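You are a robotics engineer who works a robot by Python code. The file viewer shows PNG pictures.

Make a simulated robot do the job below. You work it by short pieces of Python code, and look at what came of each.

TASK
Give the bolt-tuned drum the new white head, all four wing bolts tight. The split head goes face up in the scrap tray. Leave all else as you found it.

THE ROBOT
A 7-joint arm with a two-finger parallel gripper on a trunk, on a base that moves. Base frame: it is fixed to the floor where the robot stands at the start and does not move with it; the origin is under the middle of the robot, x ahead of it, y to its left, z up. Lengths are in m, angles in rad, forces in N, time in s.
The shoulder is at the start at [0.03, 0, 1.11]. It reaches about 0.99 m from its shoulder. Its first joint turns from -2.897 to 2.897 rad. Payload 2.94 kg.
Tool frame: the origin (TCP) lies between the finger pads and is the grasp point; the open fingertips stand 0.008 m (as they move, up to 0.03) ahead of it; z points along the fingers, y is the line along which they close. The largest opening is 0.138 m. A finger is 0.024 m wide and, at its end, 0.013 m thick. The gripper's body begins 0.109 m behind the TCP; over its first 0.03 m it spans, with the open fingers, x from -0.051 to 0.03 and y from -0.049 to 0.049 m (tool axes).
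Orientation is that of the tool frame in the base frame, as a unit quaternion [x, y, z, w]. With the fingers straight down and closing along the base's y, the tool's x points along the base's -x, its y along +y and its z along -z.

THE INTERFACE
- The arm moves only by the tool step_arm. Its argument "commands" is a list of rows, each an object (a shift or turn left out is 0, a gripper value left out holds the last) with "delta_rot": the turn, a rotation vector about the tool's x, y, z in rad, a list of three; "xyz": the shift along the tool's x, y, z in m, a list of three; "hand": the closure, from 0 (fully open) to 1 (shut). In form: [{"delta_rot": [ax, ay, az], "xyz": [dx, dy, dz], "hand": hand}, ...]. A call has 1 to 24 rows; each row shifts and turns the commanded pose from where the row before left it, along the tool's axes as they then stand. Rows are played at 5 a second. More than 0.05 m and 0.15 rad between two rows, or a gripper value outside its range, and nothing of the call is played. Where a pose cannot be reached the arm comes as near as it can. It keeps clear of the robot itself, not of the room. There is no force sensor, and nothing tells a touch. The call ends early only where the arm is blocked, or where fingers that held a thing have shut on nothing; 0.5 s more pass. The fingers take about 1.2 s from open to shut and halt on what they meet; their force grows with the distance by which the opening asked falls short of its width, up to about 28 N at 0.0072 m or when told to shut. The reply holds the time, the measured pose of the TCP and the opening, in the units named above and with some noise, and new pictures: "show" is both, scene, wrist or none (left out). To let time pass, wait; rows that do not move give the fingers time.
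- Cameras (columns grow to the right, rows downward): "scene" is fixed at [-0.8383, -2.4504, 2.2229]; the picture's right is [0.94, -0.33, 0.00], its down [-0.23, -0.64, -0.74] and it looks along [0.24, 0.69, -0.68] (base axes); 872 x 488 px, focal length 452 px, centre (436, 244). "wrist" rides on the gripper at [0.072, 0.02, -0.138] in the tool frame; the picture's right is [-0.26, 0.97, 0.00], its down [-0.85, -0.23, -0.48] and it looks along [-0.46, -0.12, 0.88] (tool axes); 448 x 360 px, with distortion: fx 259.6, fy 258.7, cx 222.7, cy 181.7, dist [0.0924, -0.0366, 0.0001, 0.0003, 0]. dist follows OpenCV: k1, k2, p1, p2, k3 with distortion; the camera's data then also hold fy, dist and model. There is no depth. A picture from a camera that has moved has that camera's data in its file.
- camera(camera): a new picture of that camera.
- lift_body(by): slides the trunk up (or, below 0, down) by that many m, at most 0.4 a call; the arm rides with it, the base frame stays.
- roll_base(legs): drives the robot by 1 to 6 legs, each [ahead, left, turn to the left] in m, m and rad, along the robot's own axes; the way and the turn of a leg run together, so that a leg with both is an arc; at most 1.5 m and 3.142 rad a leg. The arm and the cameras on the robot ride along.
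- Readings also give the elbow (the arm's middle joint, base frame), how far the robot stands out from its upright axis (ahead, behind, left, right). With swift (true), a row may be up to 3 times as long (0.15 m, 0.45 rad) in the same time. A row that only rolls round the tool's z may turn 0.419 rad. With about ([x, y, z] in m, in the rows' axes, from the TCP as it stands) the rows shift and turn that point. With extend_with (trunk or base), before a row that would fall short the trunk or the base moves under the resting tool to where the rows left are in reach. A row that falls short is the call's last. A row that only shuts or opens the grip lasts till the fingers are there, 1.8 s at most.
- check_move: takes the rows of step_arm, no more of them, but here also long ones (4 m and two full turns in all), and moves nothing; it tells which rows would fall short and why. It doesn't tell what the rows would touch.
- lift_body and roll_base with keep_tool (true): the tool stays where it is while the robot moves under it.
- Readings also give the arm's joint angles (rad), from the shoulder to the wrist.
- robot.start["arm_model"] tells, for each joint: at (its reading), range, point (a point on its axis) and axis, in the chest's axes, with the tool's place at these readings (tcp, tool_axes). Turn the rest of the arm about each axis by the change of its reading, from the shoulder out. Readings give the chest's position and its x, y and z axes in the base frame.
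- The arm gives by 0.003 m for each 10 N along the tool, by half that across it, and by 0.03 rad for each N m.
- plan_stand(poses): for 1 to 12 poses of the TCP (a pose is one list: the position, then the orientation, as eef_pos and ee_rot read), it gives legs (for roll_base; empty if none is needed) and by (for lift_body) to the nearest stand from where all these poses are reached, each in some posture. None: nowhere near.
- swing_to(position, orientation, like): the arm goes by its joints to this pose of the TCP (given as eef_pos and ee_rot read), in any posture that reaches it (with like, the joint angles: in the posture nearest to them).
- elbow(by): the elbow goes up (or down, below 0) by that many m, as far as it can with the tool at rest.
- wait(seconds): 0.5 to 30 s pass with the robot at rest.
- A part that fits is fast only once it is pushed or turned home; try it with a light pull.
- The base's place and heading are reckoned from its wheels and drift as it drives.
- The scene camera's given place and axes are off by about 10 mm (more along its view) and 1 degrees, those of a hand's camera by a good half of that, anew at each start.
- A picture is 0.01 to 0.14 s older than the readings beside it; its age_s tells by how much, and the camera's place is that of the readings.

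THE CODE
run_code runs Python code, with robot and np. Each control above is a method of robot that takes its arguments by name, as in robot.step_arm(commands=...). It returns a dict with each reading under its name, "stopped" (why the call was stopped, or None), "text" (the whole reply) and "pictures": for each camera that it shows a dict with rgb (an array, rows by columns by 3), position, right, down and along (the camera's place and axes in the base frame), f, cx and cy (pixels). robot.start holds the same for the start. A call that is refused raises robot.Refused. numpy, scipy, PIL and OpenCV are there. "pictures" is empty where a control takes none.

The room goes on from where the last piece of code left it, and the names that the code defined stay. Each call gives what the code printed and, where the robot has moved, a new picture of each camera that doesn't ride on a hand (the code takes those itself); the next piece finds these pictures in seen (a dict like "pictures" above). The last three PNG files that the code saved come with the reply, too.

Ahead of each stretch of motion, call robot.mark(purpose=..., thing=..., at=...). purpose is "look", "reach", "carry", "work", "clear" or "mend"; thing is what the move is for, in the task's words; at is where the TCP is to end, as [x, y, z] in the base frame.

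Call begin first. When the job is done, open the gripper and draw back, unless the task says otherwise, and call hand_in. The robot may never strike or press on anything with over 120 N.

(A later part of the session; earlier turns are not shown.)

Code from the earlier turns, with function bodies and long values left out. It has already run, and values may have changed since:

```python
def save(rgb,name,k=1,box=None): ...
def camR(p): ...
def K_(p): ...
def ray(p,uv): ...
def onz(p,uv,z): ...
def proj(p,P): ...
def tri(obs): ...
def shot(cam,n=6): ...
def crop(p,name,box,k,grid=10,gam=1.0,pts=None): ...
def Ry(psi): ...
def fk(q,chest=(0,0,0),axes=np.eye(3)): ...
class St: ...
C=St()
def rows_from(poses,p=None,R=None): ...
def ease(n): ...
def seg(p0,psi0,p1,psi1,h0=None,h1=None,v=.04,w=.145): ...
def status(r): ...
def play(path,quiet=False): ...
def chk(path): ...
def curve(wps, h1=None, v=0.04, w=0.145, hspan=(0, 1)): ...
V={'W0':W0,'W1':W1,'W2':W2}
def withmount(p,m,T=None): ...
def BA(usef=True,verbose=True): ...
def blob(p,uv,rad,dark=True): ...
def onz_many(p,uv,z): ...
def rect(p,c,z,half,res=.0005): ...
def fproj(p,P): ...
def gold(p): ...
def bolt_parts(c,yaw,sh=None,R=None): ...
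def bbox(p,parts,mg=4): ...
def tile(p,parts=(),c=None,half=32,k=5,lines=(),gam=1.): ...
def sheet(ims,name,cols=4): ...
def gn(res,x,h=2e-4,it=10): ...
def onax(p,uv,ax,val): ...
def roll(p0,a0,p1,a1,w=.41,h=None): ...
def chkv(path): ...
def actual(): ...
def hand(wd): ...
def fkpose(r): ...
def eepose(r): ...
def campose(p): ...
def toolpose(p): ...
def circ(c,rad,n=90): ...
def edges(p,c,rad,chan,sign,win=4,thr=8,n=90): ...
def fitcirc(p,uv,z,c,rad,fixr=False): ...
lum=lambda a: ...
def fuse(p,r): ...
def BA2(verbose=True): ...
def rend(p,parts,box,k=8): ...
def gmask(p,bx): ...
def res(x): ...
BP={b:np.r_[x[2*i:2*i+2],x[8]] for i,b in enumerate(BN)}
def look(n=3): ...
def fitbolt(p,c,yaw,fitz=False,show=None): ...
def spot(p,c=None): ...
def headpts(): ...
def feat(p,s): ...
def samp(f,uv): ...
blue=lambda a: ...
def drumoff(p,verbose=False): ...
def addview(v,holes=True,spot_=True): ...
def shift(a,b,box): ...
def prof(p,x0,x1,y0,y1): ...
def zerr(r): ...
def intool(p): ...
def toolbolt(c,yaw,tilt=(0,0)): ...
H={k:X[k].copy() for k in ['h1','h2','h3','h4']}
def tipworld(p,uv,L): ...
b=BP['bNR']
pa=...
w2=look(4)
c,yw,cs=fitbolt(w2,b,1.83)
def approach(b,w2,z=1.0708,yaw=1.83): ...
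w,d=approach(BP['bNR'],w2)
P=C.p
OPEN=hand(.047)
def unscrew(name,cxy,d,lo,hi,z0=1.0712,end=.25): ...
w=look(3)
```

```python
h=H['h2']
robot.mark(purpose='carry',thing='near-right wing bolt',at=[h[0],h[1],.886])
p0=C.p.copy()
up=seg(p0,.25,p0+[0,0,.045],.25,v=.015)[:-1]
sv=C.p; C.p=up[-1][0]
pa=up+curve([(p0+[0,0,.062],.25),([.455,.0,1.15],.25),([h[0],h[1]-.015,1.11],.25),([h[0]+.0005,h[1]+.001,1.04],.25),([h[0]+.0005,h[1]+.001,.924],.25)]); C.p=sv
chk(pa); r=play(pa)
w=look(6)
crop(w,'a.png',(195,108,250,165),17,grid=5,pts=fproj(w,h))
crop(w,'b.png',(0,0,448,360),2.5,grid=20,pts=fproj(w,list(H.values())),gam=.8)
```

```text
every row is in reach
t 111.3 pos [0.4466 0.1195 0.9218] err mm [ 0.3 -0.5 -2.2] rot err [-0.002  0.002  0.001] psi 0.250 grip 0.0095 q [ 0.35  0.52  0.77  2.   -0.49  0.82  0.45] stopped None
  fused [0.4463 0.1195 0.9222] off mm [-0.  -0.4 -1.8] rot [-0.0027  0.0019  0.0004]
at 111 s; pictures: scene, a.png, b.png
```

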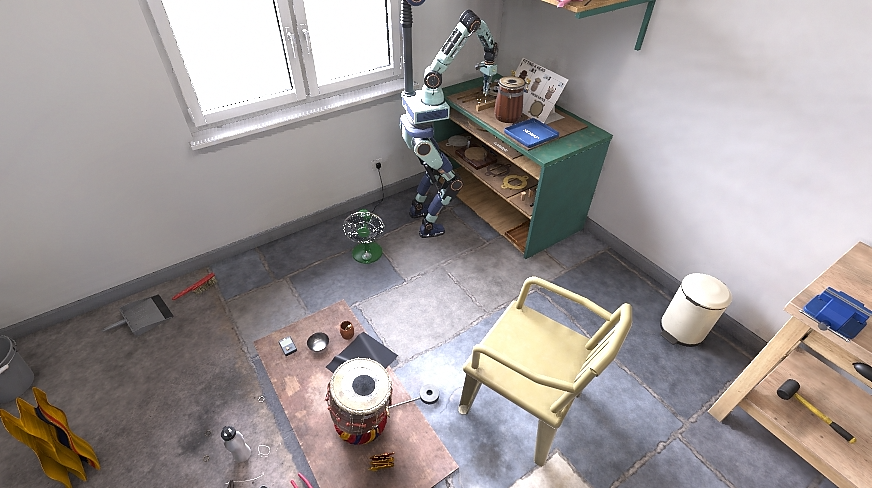

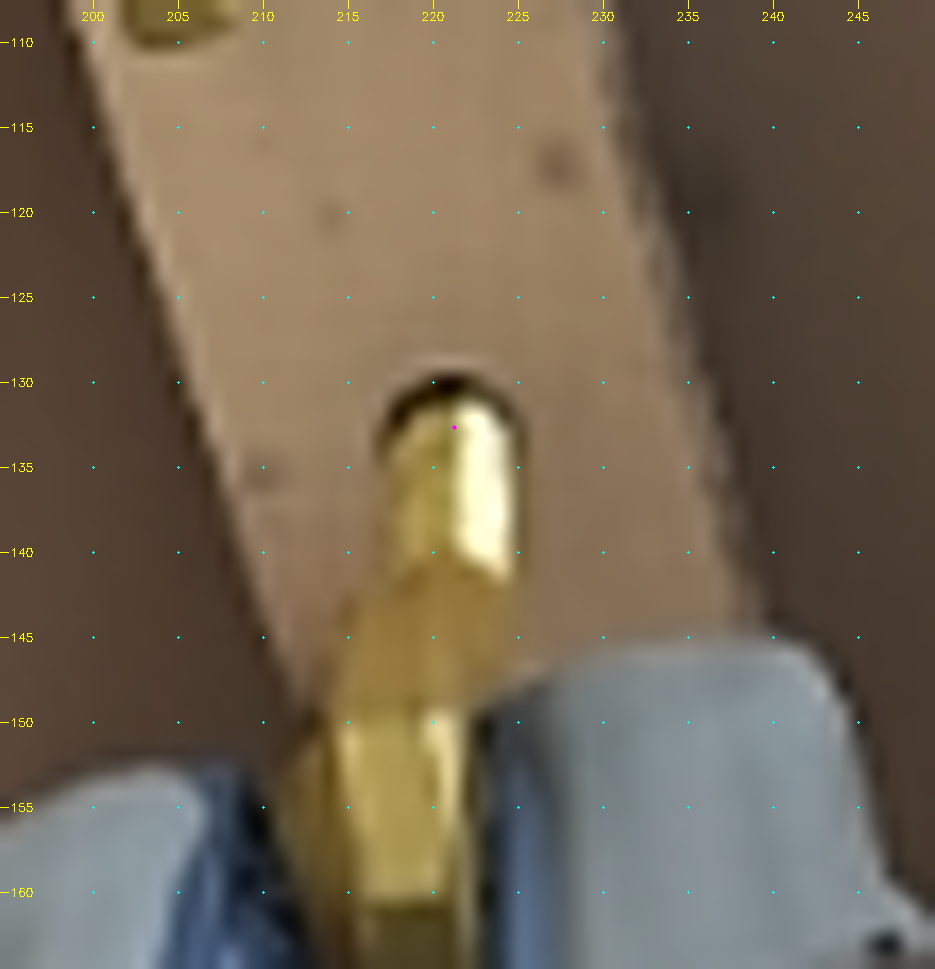

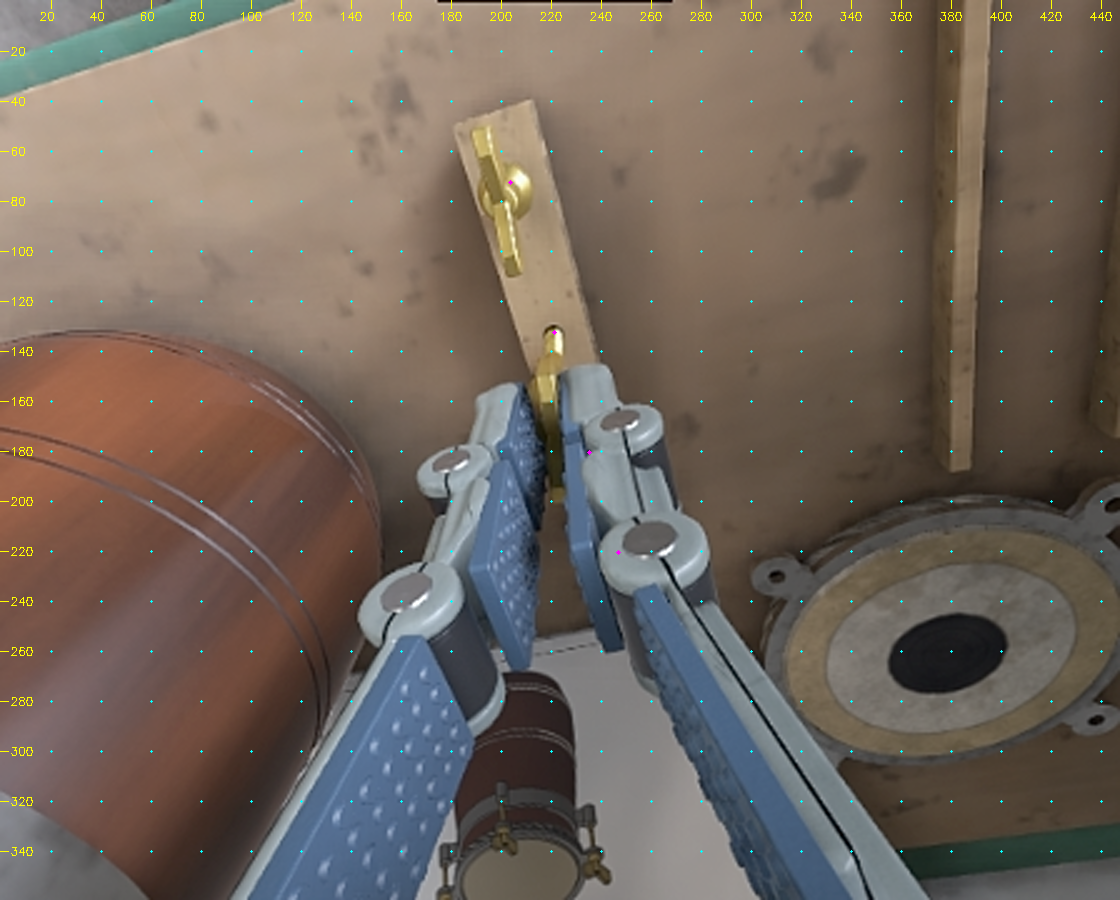

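```python
def sink(w,tipuv,holeuv,L,h,gain=.8):
    tp,t=tipworld(w,tipuv,L); hp=onz(w,holeuv,h[2]); d=hp-tp; print(t,d*1000)
    pA=C.p+[gain*d[0],gain*d[1],d[2]+.002]
    r=play(seg(C.p,C.psi,pA,C.psi,v=.005)+seg(pA,C.psi,pA-[0,0,.007],C.psi,v=.004))
    w2=look(3); sb=shift(w,w2,(213,147,224,168)); print(zerr(r),sb)
    crop(w2,'a.png',(195,108,250,165),12,grid=5,pts=fproj(w2,h))
    if zerr(r)>.6 or abs(sb[0][1])>.4: print('touch?'); return False
    r=play(seg(C.p,C.psi,C.p-[0,0,.026],C.psi,v=.008))
    w3=look(3); sb=shift(w,w3,(213,147,224,168)); print(zerr(r),sb)
    return zerr(r)<1.5
ok=sink(w,(221.1,134.3),(221,133.2),.090,h)
```

```text
[ 0.0004 -0.0003  0.09  ] [ 0.4714 -0.1431 -4.3312]
t 112.1 pos [0.448  0.118  0.9142] err mm [ 1.3 -1.9 -0.5] rot err [-0.002  0.002  0.001] psi 0.250 grip 0.0095 q [ 0.34  0.53  0.76  2.   -0.5   0.8   0.46] stopped None
  fused [0.4471 0.1185 0.9148] off mm [ 0.5 -1.4  0.2] rot [-0.0018  0.0018  0.0023]
-0.0727837294380862 (array([-0.06, -0.  ], dtype=float32), 0.997)
t 113.5 pos [0.4476 0.1196 0.8875] err mm [ 0.9 -0.3 -1.2] rot err [-0.002  0.002  0.001] psi 0.250 grip 0.0095 q [ 0.31  0.59  0.73  2.01 -0.57  0.75  0.51] stopped None
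  fused [0.4474 0.1192 0.8877] off mm [ 0.8 -0.6 -0.9] rot [-0.0022  0.0006  0.0016]
-0.7026392512105017 (array([-0.15,  0.07], dtype=float32), 0.988)
at 114 s; pictures: scene, a.png
```

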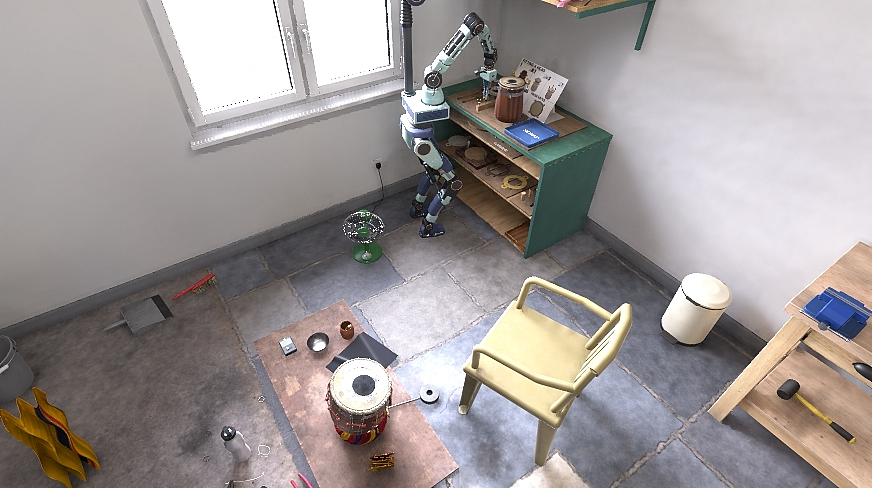

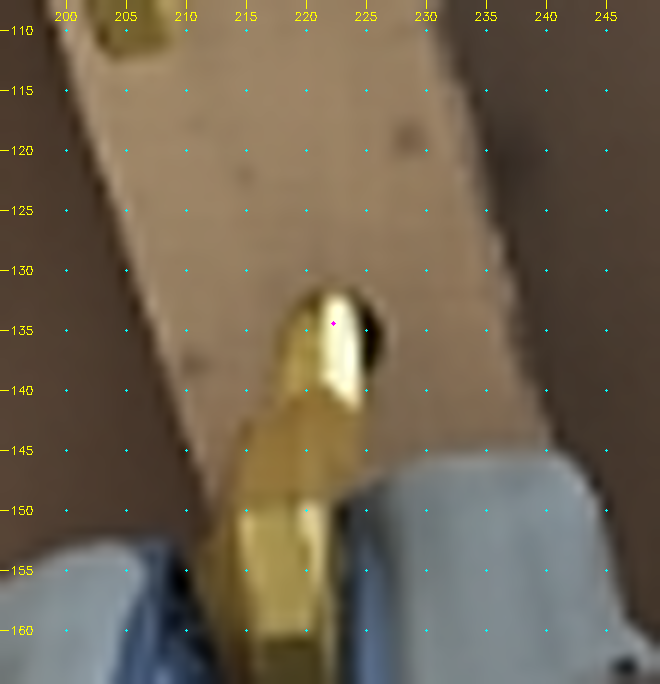

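```python
robot.mark(purpose='clear',thing='near-right wing bolt',at=list(C.p+[0,0,.06]))
r=play([(C.p,C.psi,hand(.028))])
w=look(4); V['wl']=w
b=BP['bFL']+[-.0007,-.002,0]
robot.mark(purpose='reach',thing='far-left wing bolt',at=[b[0],b[1],1.07])
pa=curve([(C.p+[0,0,.07],.25),([.475,.12,1.09],-.25),([.54,.075,1.135],-.8),([b[0],b[1],1.115],-1.25),([b[0],b[1],1.092],-1.312)])
chk(pa); r=play(pa)
w2=look(4); c,yw,cs=fitbolt(w2,b,1.83); print(c,yw,'rel mm',(c-w2['T'][0])*1000,drumoff(w2))
if np.abs((c-b)[:2]).max()<.003:
    w,d=approach(c,w2)
    chkv([(C.p,a,None) for a in [0,1.5,3.3,1,-1,-2.85]])
```

```text
t 114.3 pos [0.4479 0.1194 0.8877] err mm [ 1.2 -0.5 -1. ] rot err [-0.002  0.002  0.001] psi 0.250 grip 0.0281 q [ 0.31  0.59  0.73  2.01 -0.57  0.75  0.51] stopped None
  fused [0.4473 0.1194 0.8883] off mm [ 0.7 -0.5 -0.4] rot [-0.0019  0.0007  0.0024]
every row is in reach
t 118.0 pos [0.5812 0.0388 1.0922] err mm [-1.  -0.1  0.2] rot err [ 0.003 -0.002 -0.003] psi -1.312 grip 0.0283 q [ 0.27  0.55  0.54  1.3  -0.27  1.37  1.57] stopped None
  fused [0.5805 0.0388 1.0926] off mm [-1.7 -0.1  0.6] rot [ 0.0024 -0.002  -0.0018]
[0.5827 0.0406 1.0527] 1.8312975133309133 rel mm [  2.158    1.8683 -39.9707] [array([ 0.2, -0.5, 76. ]), array([  0.3,  -0.1, 109. ])]
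t 118.8 pos [0.5837 0.0402 1.0702] err mm [-0.6 -0.6 -0.6] rot err [ 0.003 -0.002 -0.002] psi -1.312 grip 0.0283 q [ 0.26  0.56  0.52  1.33 -0.28  1.32  1.57] stopped None
  fused [0.5831 0.0401 1.0713] off mm [-1.2 -0.6  0.5] rot [ 0.002  -0.0026 -0.0007]
[0.5825 0.0407 1.0527] 1.8220694154021098 rel mm [ -0.5781   0.5868 -18.6326] [array([ 0.1,  0.3, 43. ]), array([  0.4,   0.1, 102. ])] cmd [0.5843 0.0408 1.0708]
every row is in reach
at 119 s; pictures: scene, a.png
```

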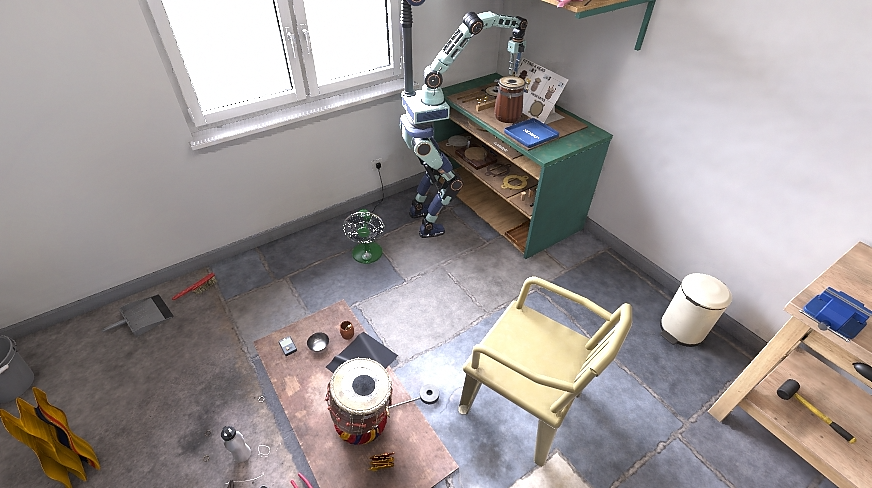

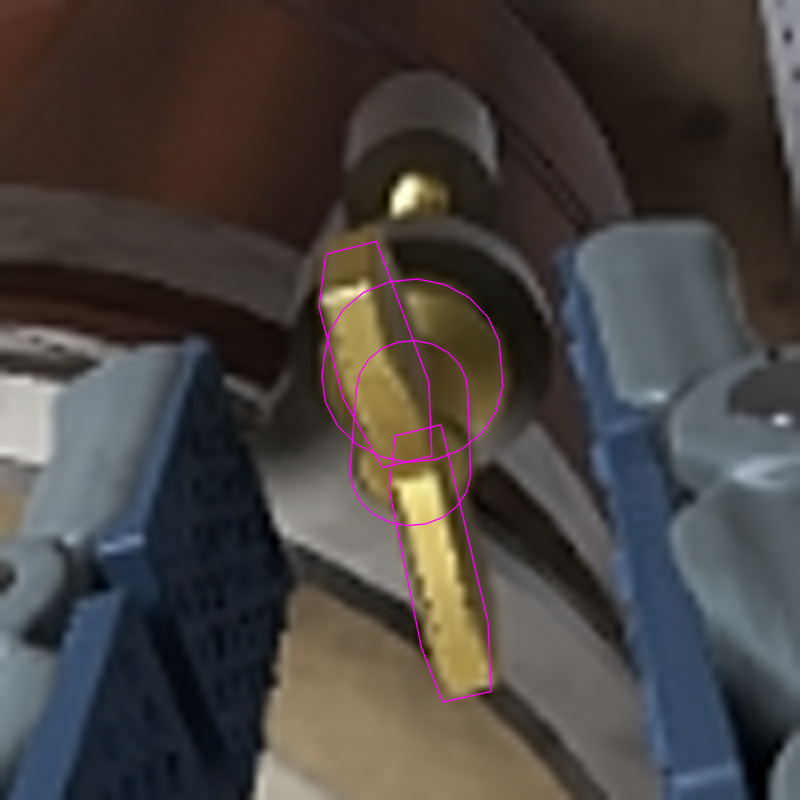

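```python
r=unscrew('far-left wing bolt',np.array([.5834,.0415]),d+[0,.0005,0],-2.85,3.3,z0=1.070)
w=look(3); print(drumoff(w))
sheet([tile(w,c=w['T'][0]-[0,0,.03],half=50,k=6)],'a.png',1)
```

```text
t 122.8 pos [0.5828 0.0421 1.0698] err mm [-0.6  0.6 -1.2] rot err [-0.004 -0.     0.002] psi 3.300 grip 0.0099 q [ 0.63  0.94  1.4   1.33 -0.92  1.58 -2.66] stopped None
  fused [0.5828 0.0413 1.0705] off mm [-0.6 -0.2 -0.5] rot [-0.0027 -0.0002  0.0015]
   drum [array([  0.3,   0.2, 203. ]), array([  0.5,   0.1, 104. ])]
t 128.1 pos [0.5828 0.0419 1.0699] err mm [-0.6  0.4 -1.1] rot err [ 0.002  0.    -0.005] psi -2.850 grip 0.0099 q [ 0.07  0.53  0.21  1.33 -0.11  1.3   3.  ] stopped None
t 131.9 pos [0.5835 0.0406 1.0705] err mm [ 0.1 -0.9 -1.5] rot err [-0.     0.002  0.002] psi 3.300 grip 0.0099 q [ 0.63  0.94  1.41  1.32 -0.93  1.59 -2.66] stopped None
  fused [0.5832 0.0408 1.0709] off mm [-0.2 -0.7 -1.1] rot [-0.002   0.0015  0.003 ]
   drum [array([  1.,  -0., 173.]), array([ 1.2, -0.1, 87. ])]
t 137.0 pos [0.584  0.0406 1.0707] err mm [ 0.6 -0.9 -1.3] rot err [0.002 0.    0.002] psi -2.850 grip 0.0099 q [ 0.07  0.53  0.22  1.32 -0.11  1.3   3.  ] stopped None
t 141.3 pos [0.5828 0.0416 1.0725] err mm [-0.6  0.1 -0.5] rot err [ 0.002 -0.002 -0.   ] psi 3.300 grip 0.0099 q [ 0.64  0.95  1.42  1.32 -0.93  1.59 -2.65] stopped None
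  fused [0.5833 0.0415 1.0724] off mm [-0.1  0.  -0.6] rot [ 0.0019 -0.0016  0.0013]
   drum [array([  0.5,   0.7, 187. ]), array([ 0.7,  0.6, 99. ])]
t 147.1 pos [0.5839 0.0407 1.0736] err mm [ 0.5 -0.8  0.6] rot err [ 0.002 -0.002 -0.005] psi -2.850 grip 0.0099 q [ 0.06  0.53  0.21  1.32 -0.1   1.31  3.  ] stopped None
t 150.9 pos [0.5845 0.0407 1.0752] err mm [ 1.1 -0.8  1.2] rot err [-0.004  0.002  0.004] psi 3.300 grip 0.0099 q [ 0.63  0.95  1.42  1.31 -0.93  1.6  -2.66] stopped None
  fused [0.5841 0.0411 1.0747] off mm [ 0.7 -0.4  0.7] rot [-0.0033  0.0016  0.0038]
   drum [array([  1.4,  -0. , 183. ]), array([  1.5,   0. , 100. ])]
t 156.3 pos [0.584  0.0404 1.0753] err mm [ 0.6 -1.1  1.3] rot err [ 0.004  0.003 -0.005] psi -2.850 grip 0.0099 q [ 0.07  0.53  0.22  1.31 -0.11  1.31  3.  ] stopped None
t 158.8 pos [0.5831 0.0405 1.0786] err mm [-0.3 -1.   0.6] rot err [ 0.    -0.002  0.005] psi 0.250 grip 0.0099 q [ 0.44  0.65  0.85  1.31 -0.48  1.39  0.14] stopped None
zerr 0.5237786813461209
  fused [0.5835 0.0413 1.0787] off mm [ 0.1 -0.2  0.7] rot [ 0.0001 -0.0021  0.0036]
[array([  1.2,  -0.1, 162. ]), array([ 1. , -0.2, 84. ])]
at 159 s; pictures: scene, a.png
```

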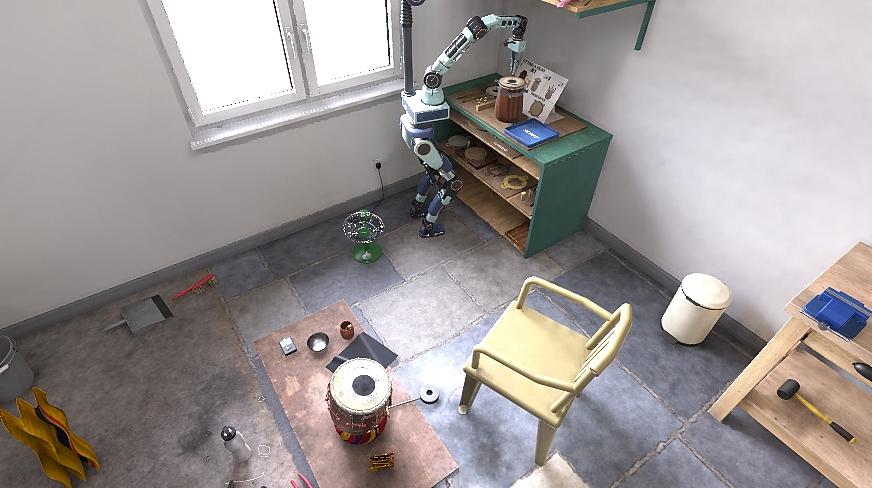

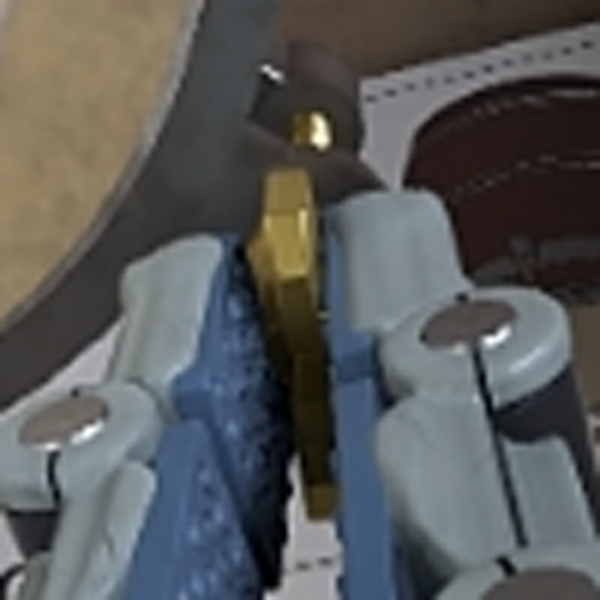

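```python
def toblock(name,h,via):
    robot.mark(purpose='carry',thing=name,at=[h[0],h[1],.888])
    p0=C.p.copy()
    up=seg(p0,.25,p0+[0,0,.045],.25,v=.015)[:-1]
    sv=C.p; C.p=up[-1][0]
    pa=up+curve([(p0+[0,0,.062],.25)]+[(v_,.25) for v_ in via]+[([h[0],h[1]+.001,1.04],.25),([h[0],h[1]+.001,.924],.25)]); C.p=sv
    chk(pa); r=play(pa)
    w=look(6)
    crop(w,'a.png',(195,108,250,165),17,grid=5,pts=fproj(w,h))
    crop(w,'b.png',(0,0,448,360),2.5,grid=20,pts=fproj(w,list(H.values())),gam=.8)
    return w
h=H['h3']
w=toblock('far-left wing bolt',h,[[.55,.08,1.15],[h[0]+.008,h[1]-.008,1.11]])
```

```text
every row is in reach
t 162.3 pos [0.4939 0.1332 0.9256] err mm [-0.1  0.6  1.6] rot err [0.    0.    0.001] psi 0.250 grip 0.0099 q [ 0.31  0.63  0.78  1.82 -0.55  0.92  0.47] stopped None
  fused [0.4933 0.1333 0.9255] off mm [-0.7  0.7  1.5] rot [ 0.0007 -0.001   0.0002]
at 162 s; pictures: scene, a.png, b.png
```

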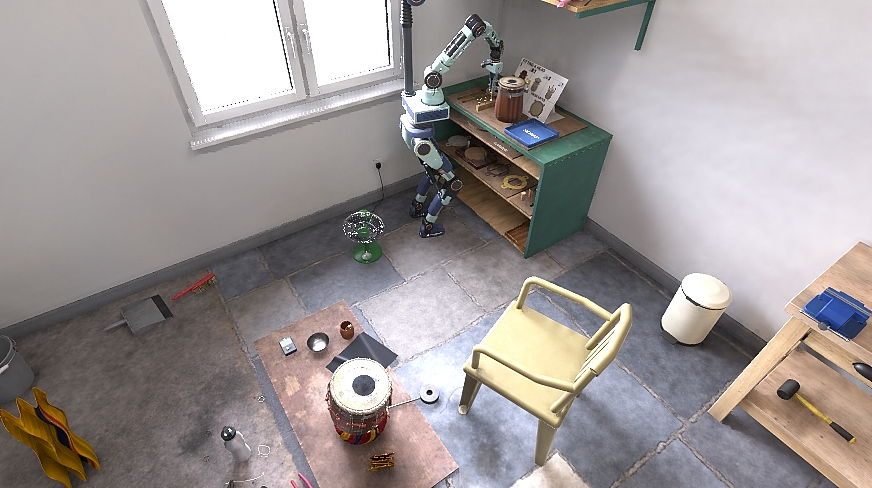

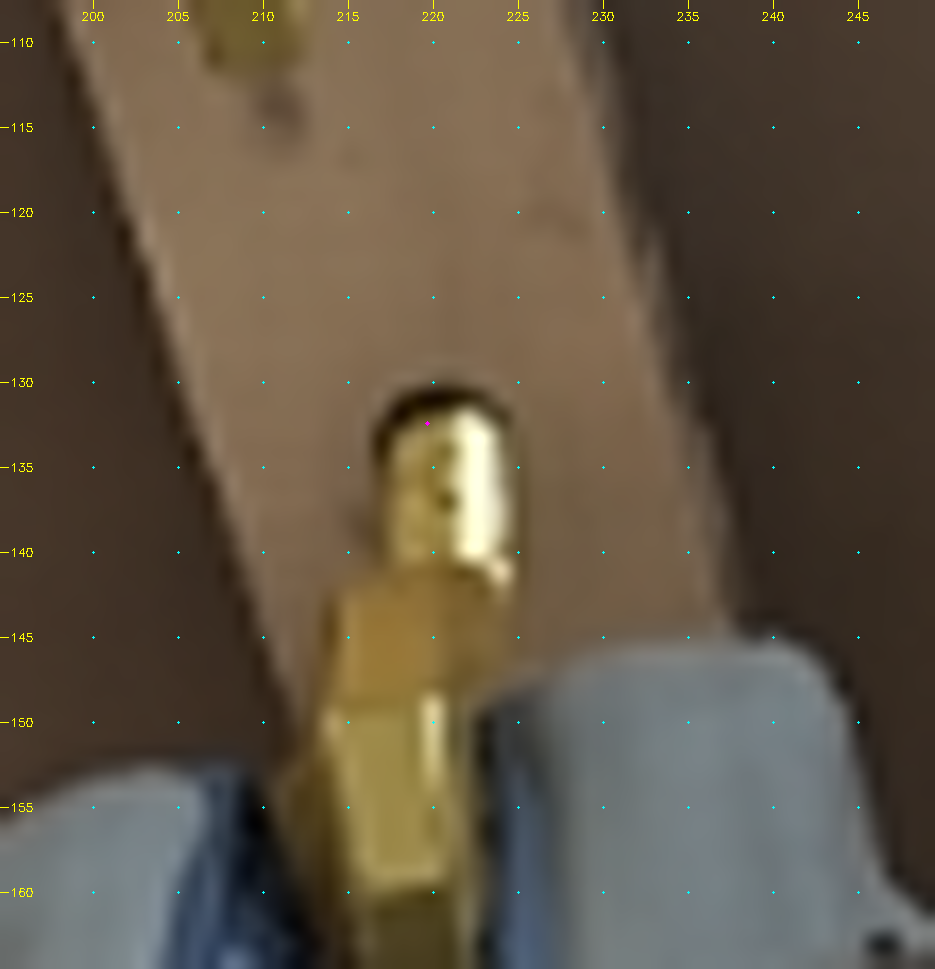

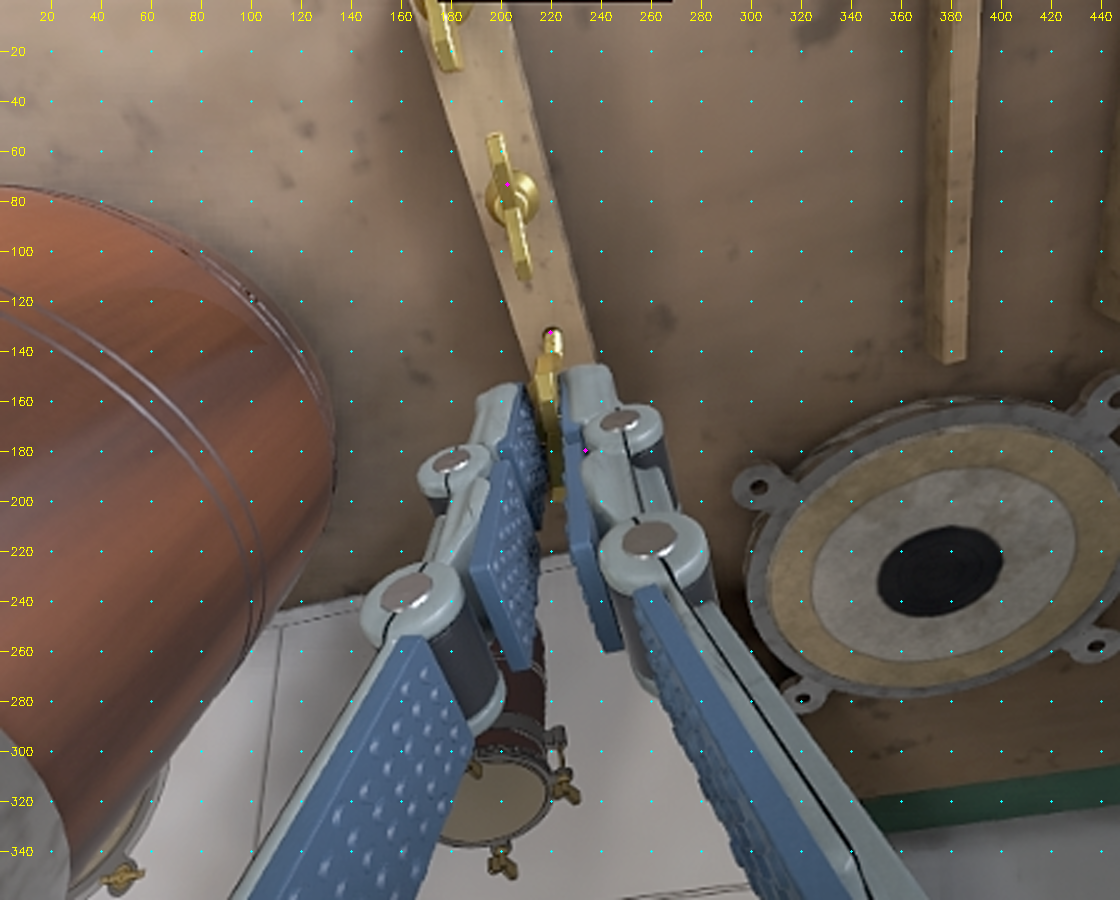

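```python
V['wm']=w
def tomouth(w,tipuv,holeuv,L,h,gain=1.,gap=.0012):
    tp,t=tipworld(w,tipuv,L); hp=onz(w,holeuv,h[2]); d=hp-tp; print(t,d*1000)
    r=play(seg(C.p,C.psi,C.p+[gain*d[0],gain*d[1],d[2]+gap],C.psi,v=.005))
    w2=look(6); crop(w2,'a.png',(200,118,245,155),17,grid=5,pts=fproj(w2,h)); return w2
def sink(w,d=(0,0),first=.006,total=.0325):
    z0=(w['T'][0][2]-C.p[2])*1000
    pA=C.p+[d[0],d[1],0]
    r=play(([(pA,C.psi,None)] if np.abs(d).max()>0 else [])+seg(pA,C.psi,pA-[0,0,first],C.psi,v=.004))
    w2=look(3); sb=shift(w,w2,(213,147,224,168)); print(zerr(r)-z0,sb)
    crop(w2,'a.png',(195,108,250,165),12,grid=5)
    if zerr(r)-z0>1.6 or abs(sb[0][1])>.4: print('touch?'); return False
    r=play(seg(C.p,C.psi,C.p-[0,0,total-first],C.psi,v=.008))
    w3=look(3); sb=shift(w,w3,(213,147,224,168)); print(zerr(r)-z0,sb)
    return True
w=tomouth(w,(220.9,134.7),(220.5,133.9),.090,h)
```

```text
[ 0.0001 -0.0006  0.09  ] [ 1.8437 -0.4503 -7.5165]
t 163.1 pos [0.4953 0.132  0.9177] err mm [-0.5 -0.2  0. ] rot err [0.    0.    0.001] psi 0.250 grip 0.0099 q [ 0.32  0.65  0.79  1.82 -0.58  0.92  0.48] stopped None
  fused [0.4953 0.1322 0.9182] off mm [-0.5  0.1  0.5] rot [ 0.0002 -0.0008  0.0007]
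at 163 s; pictures: scene, a.png
```

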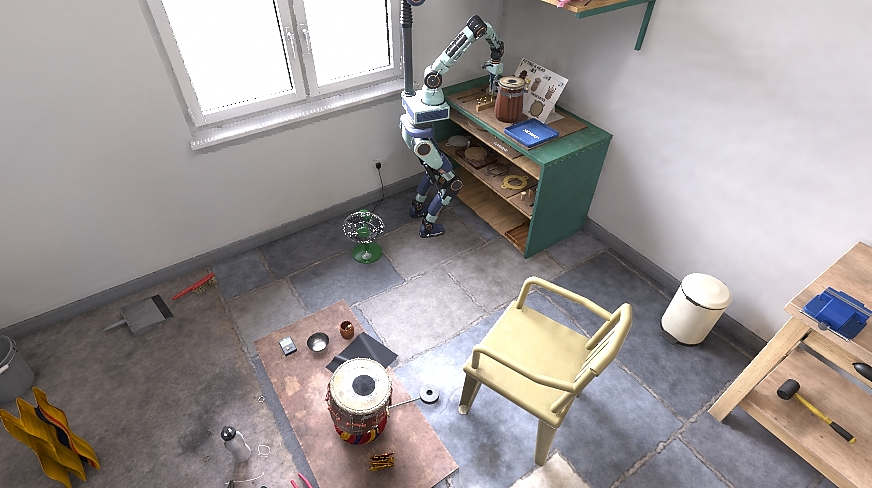

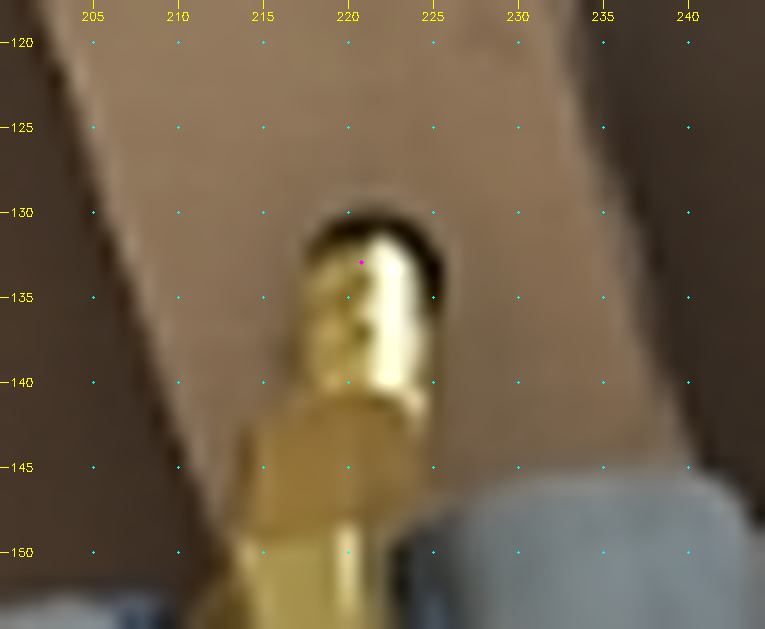

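```python
ok=sink(w,(-.0006,.0007),total=.031)
if ok:
    robot.mark(purpose='clear',thing='far-left wing bolt',at=list(C.p+[0,0,.06]))
    r=play([(C.p,C.psi,hand(.028))])
    w=look(4); V['wn']=w
    b=BP['bFR']
    robot.mark(purpose='reach',thing='far-right wing bolt',at=[b[0],b[1],1.07])
    pa=curve([(C.p+[0,0,.07],.25),([.505,.125,1.09],-.2),([.56,.02,1.135],-.75),([b[0],b[1],1.115],-1.25),([b[0]+.0005,b[1]-.001,1.092],-1.312)])
    chk(pa); r=play(pa)
    w2=look(4); c,yw,cs=fitbolt(w2,b,1.83); print(c,yw,'rel mm',(c-w2['T'][0])*1000,drumoff(w2))
    if np.abs((c-b)[:2]).max()<.003:
        w,d=approach(c,w2)
        chkv([(C.p,a,None) for a in [0,1.5,3.1,1,-1,-3.05]])
```

```text
t 164.2 pos [0.4941 0.1334 0.9133] err mm [-1.1  0.5  1.6] rot err [0.    0.    0.001] psi 0.250 grip 0.0099 q [ 0.31  0.66  0.78  1.82 -0.58  0.9   0.49] stopped None
  fused [0.4945 0.1329 0.9131] off mm [-0.7  0.1  1.4] rot [ 0.0002 -0.0008  0.0007]
0.8184998799848353 (array([-0.04,  0.  ], dtype=float32), 0.998)
t 165.6 pos [0.4944 0.1317 0.8877] err mm [-0.8 -1.2  1. ] rot err [0.    0.    0.001] psi 0.250 grip 0.0099 q [ 0.28  0.7   0.74  1.84 -0.62  0.85  0.52] stopped None
  fused [0.4943 0.1329 0.8879] off mm [-1.   0.   1.2] rot [ 0.0003 -0.0008  0.0012]
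0.43955024472130955 (array([-0.09, -0.05], dtype=float32), 0.997)
t 166.4 pos [0.4944 0.1317 0.8877] err mm [-0.8 -1.2  1. ] rot err [0.    0.    0.001] psi 0.250 grip 0.0282 q [ 0.28  0.7   0.74  1.84 -0.62  0.85  0.52] stopped None
  fused [0.4942 0.1329 0.8879] off mm [-1.   0.   1.2] rot [ 0.0003 -0.0009  0.0012]
every row is in reach
t 170.3 pos [ 0.617  -0.0934  1.0919] err mm [-1.2 -0.3 -0.1] rot err [-0.001 -0.002  0.001] psi -1.312 grip 0.0282 q [ 0.42  0.69  0.51  1.06 -0.31  1.46  1.33] stopped None
  fused [ 0.6177 -0.0931  1.0913] off mm [-0.5  0.  -0.7] rot [-0.0004 -0.0018  0.0002]
[ 0.6188 -0.0925  1.0527] 1.8329990590468284 rel mm [  1.1248   0.6156 -38.6458] [array([  1. ,  -1.6, 162. ]), array([ 1.2, -1.2, 52. ])]
t 171.1 pos [ 0.6197 -0.0904  1.0716] err mm [0.4 2.1 0.8] rot err [ 0.    -0.003  0.001] psi -1.312 grip 0.0282 q [ 0.42  0.7   0.5   1.11 -0.32  1.41  1.34] stopped None
  fused [ 0.6197 -0.0914  1.0714] off mm [0.4 1.1 0.6] rot [-0.0004 -0.0029  0.0015]
[ 0.6193 -0.092   1.0527] 1.82319857489744 rel mm [ -0.4143  -0.5939 -18.735 ] [array([  1.4,  -1.1, 161. ]), array([ 1.3, -1. , 52. ])] cmd [ 0.6193 -0.0925  1.0708]
every row is in reach
at 171 s; pictures: scene, a.png
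```

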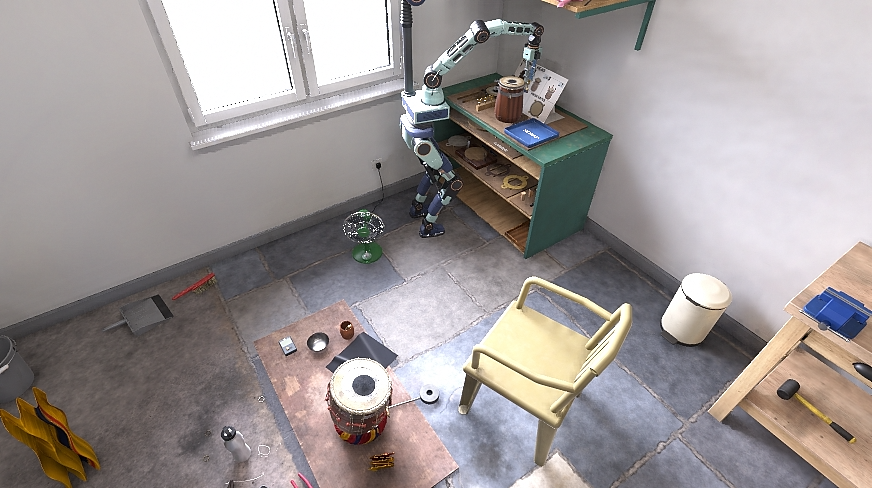

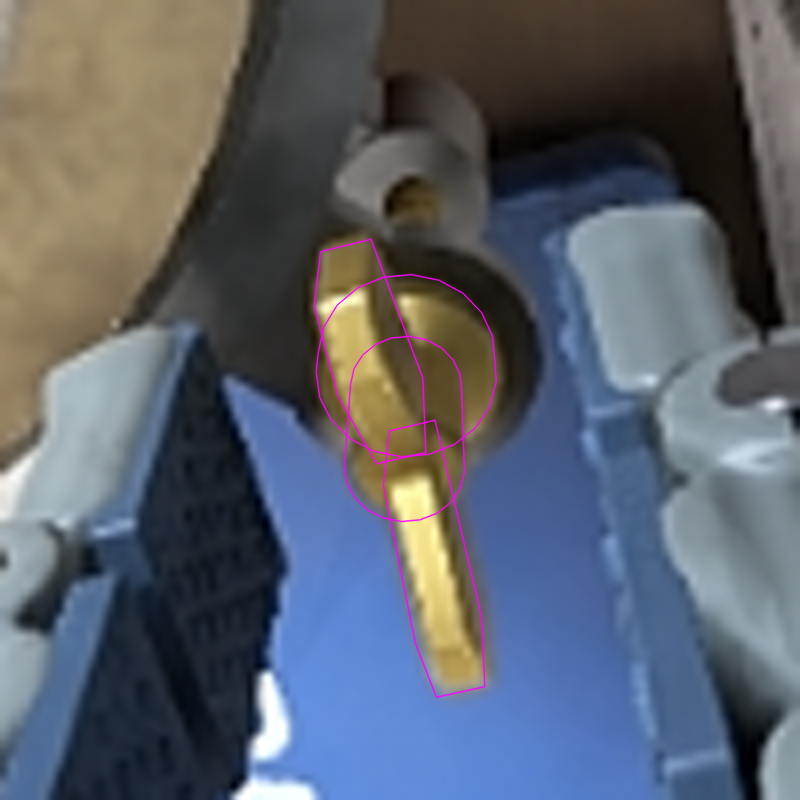

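```python
r=unscrew('far-right wing bolt',np.array([.6190,-.0928]),d,-3.05,3.1,z0=1.0695)
w=look(3); print(drumoff(w))
sheet([tile(w,c=w['T'][0]-[0,0,.03],half=50,k=6)],'c.png',1)
crop(w,'b.png',(0,0,448,360),2.5,grid=20)
```

```text
t 174.9 pos [ 0.6197 -0.0934  1.0721] err mm [ 0.7 -0.6  1.6] rot err [-0.002 -0.006  0.002] psi 3.100 grip 0.0095 q [ 0.72  0.97  1.29  1.11 -0.91  1.61 -2.79] stopped None
  fused [ 0.6201 -0.0932  1.0711] off mm [ 1.1 -0.4  0.6] rot [-0.0002 -0.0051  0.0015]
   drum [array([ 1.1, -1.6, 73. ]), array([ 1.5, -2. , 71. ])]
t 180.7 pos [ 0.619  -0.0929  1.0705] err mm [ 0.  -0.1  0. ] rot err [-0.     0.004 -0.004] psi -3.050 grip 0.0095 q [ 0.25  0.66  0.17  1.11 -0.11  1.39  2.96] stopped None
t 184.5 pos [ 0.6185 -0.093   1.0709] err mm [-0.5 -0.2 -0.6] rot err [ 0.     0.002 -0.   ] psi 3.100 grip 0.0095 q [ 0.72  0.96  1.28  1.1  -0.91  1.62 -2.79] stopped None
  fused [ 0.6186 -0.0933  1.0714] off mm [-0.4 -0.5 -0.1] rot [ 0.0005  0.0024 -0.0005]
   drum [array([ 1.5, -1.7, 71. ]), array([ 2. , -2.1, 70. ])]
t 189.8 pos [ 0.6193 -0.0932  1.0726] err mm [ 0.3 -0.4  1.1] rot err [ 0.002  0.004 -0.004] psi -3.050 grip 0.0095 q [ 0.23  0.66  0.14  1.1  -0.09  1.4   2.95] stopped None
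t 193.6 pos [ 0.6177 -0.0937  1.074 ] err mm [-1.3 -0.9  1.5] rot err [ 0.004 -0.002  0.008] psi 3.100 grip 0.0095 q [ 0.73  0.96  1.29  1.1  -0.91  1.62 -2.8 ] stopped None
  fused [ 0.6179 -0.0943  1.0735] off mm [-1.1 -1.5  1. ] rot [ 0.0041 -0.0023  0.0073]
   drum [array([ 0.4, -2.5, 68. ]), array([ 0.7, -2.6, 69. ])]
t 199.1 pos [ 0.618  -0.0939  1.0748] err mm [-1.  -1.1  2.3] rot err [ 0.    -0.002 -0.002] psi -3.050 grip 0.0095 q [ 0.24  0.65  0.14  1.1  -0.09  1.39  2.94] stopped None
t 202.8 pos [ 0.6192 -0.0934  1.0762] err mm [ 0.2 -0.6  2.7] rot err [-0.    -0.002  0.002] psi 3.100 grip 0.0095 q [ 0.72  0.96  1.29  1.1  -0.91  1.62 -2.79] stopped None
  fused [ 0.6191 -0.0935  1.076 ] off mm [ 0.1 -0.7  2.5] rot [ 0.0007 -0.0038  0.001 ]
   drum [array([ 1.1, -1.5, 73. ]), array([ 1.2, -1.4, 84. ])]
t 208.2 pos [ 0.6189 -0.0944  1.0753] err mm [-0.1 -1.6  1.8] rot err [-0.     0.002 -0.002] psi -3.050 grip 0.0095 q [ 0.25  0.65  0.16  1.1  -0.1   1.4   2.95] stopped None
t 210.6 pos [ 0.6186 -0.0934  1.0796] err mm [-0.4 -0.6  2.1] rot err [ 0.002  0.    -0.001] psi 0.250 grip 0.0095 q [ 0.56  0.77  0.8   1.08 -0.52  1.48 -0.12] stopped None
zerr 1.8655064231674068
  fused [ 0.619  -0.0933  1.0796] off mm [-0.  -0.5  2.1] rot [ 0.0017  0.     -0.0006]
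[array([  1.,  -1., 110.]), array([ 1. , -0.9, 71. ])]
at 211 s; pictures: scene, c.png, b.png
```

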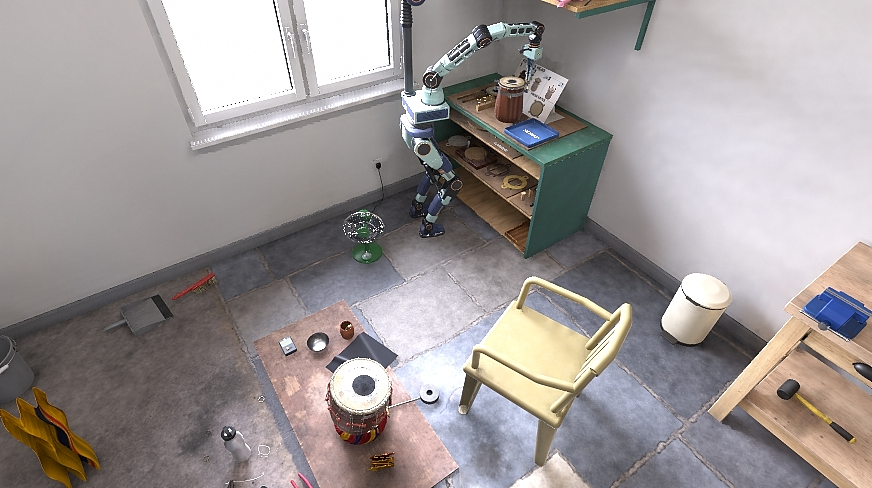

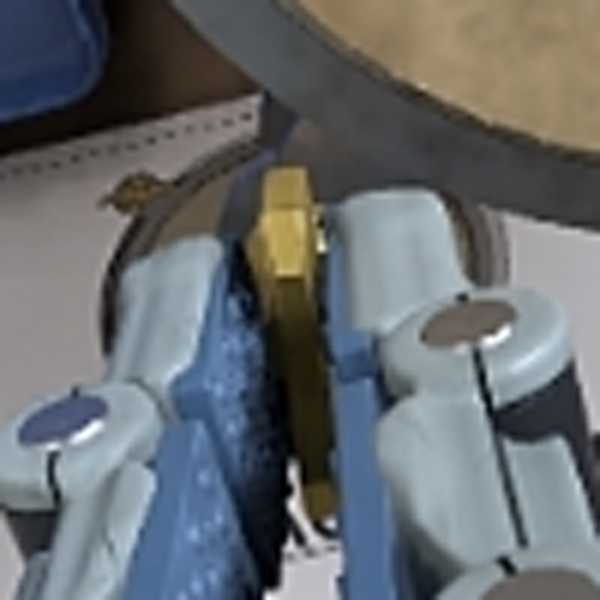

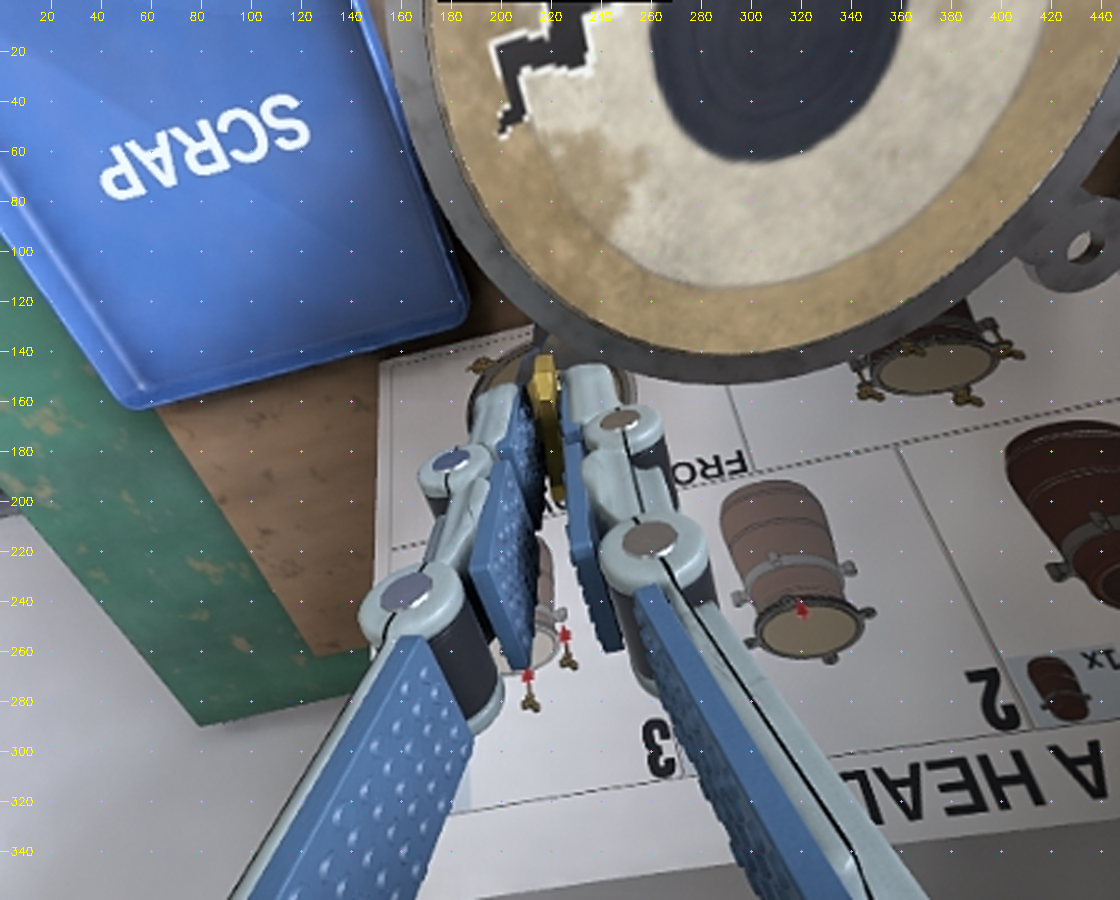

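```python
V['wo']=w
h=H['h4']
w=toblock('far-right wing bolt',h,[[.58,.03,1.15],[h[0]+.005,h[1]-.015,1.11]])
```

```text
every row is in reach
t 214.6 pos [0.542  0.1432 0.9263] err mm [-0.1 -2.1  2.3] rot err [ 0.004  0.002 -0.001] psi 0.250 grip 0.0095 q [ 0.26  0.76  0.78  1.61 -0.59  1.02  0.45] stopped None
  fused [0.543  0.1433 0.9251] off mm [ 0.9 -2.   1.1] rot [ 0.0028  0.0031 -0.0031]
at 215 s; pictures: scene, a.png, b.png
```

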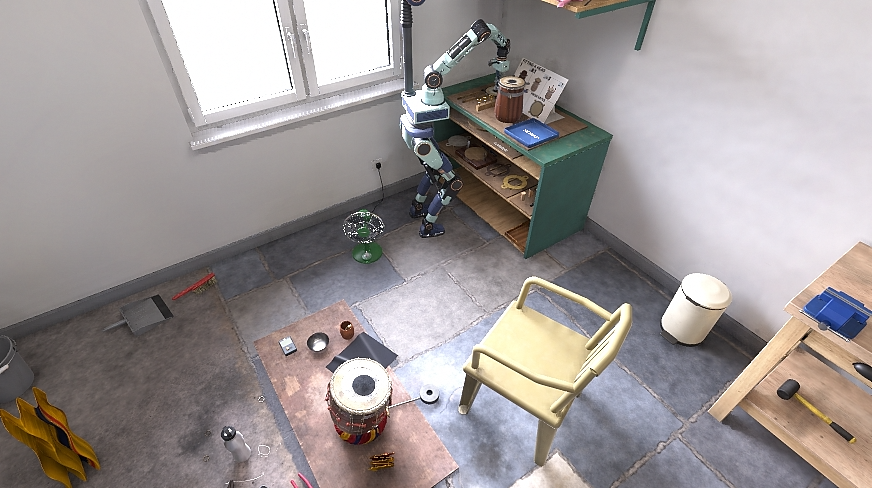

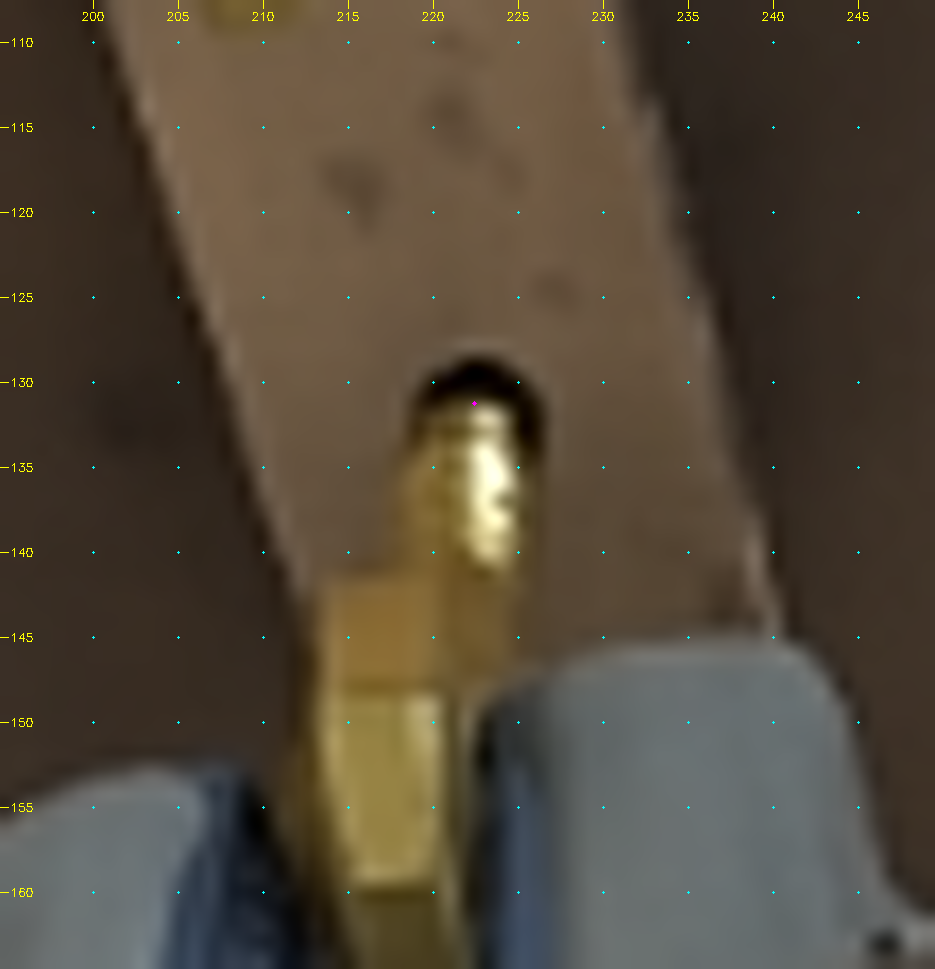

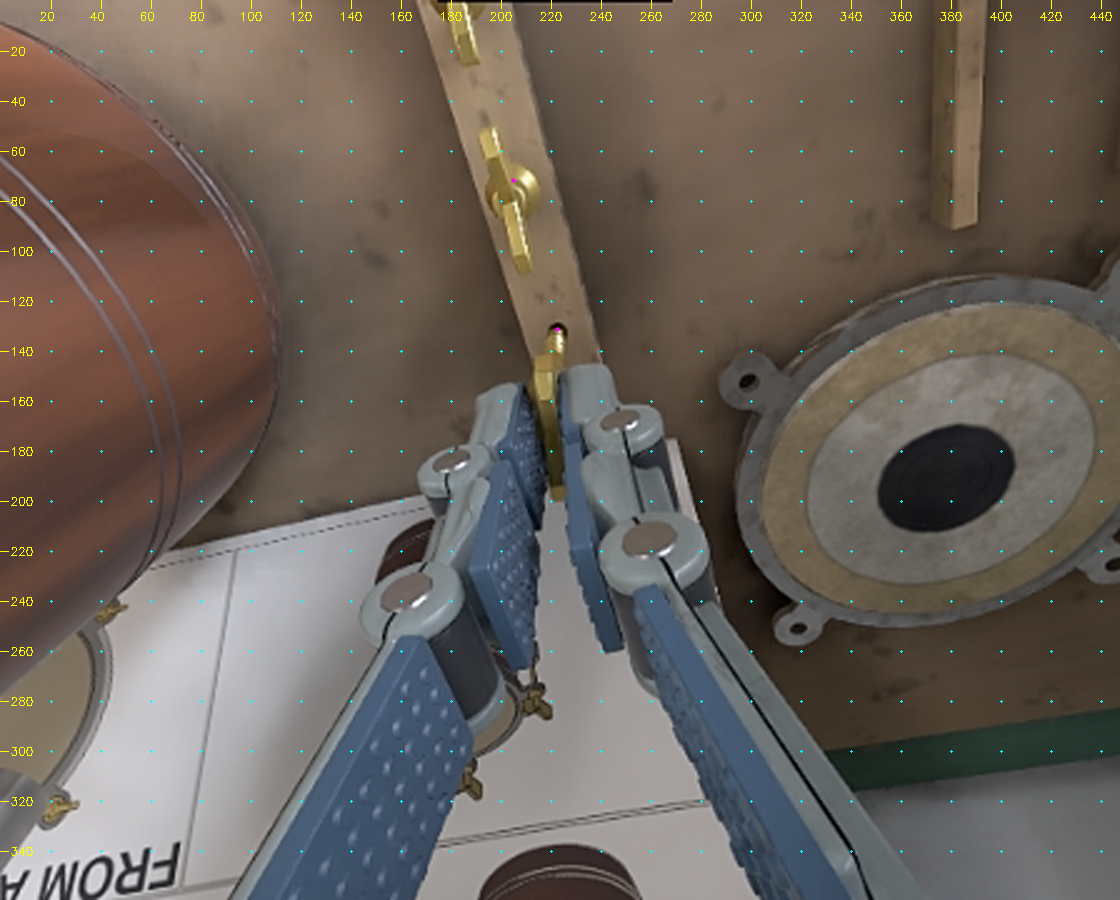

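```python
V['wp']=w
w=tomouth(w,(221.7,134.4),(222.6,132.4),.091,h,gap=.001)
```

```text
[-0.0002  0.      0.091 ] [ 0.2471  0.7697 -6.1033]
t 215.4 pos [0.5434 0.1442 0.9196] err mm [ 1.1 -1.9  0.7] rot err [ 0.002  0.002 -0.001] psi 0.250 grip 0.0095 q [ 0.25  0.76  0.77  1.62 -0.6   1.01  0.46] stopped None
  fused [0.5429 0.1448 0.9199] off mm [ 0.5 -1.3  1. ] rot [ 0.0018  0.0025 -0.0029]
at 215 s; pictures: scene, a.png
```

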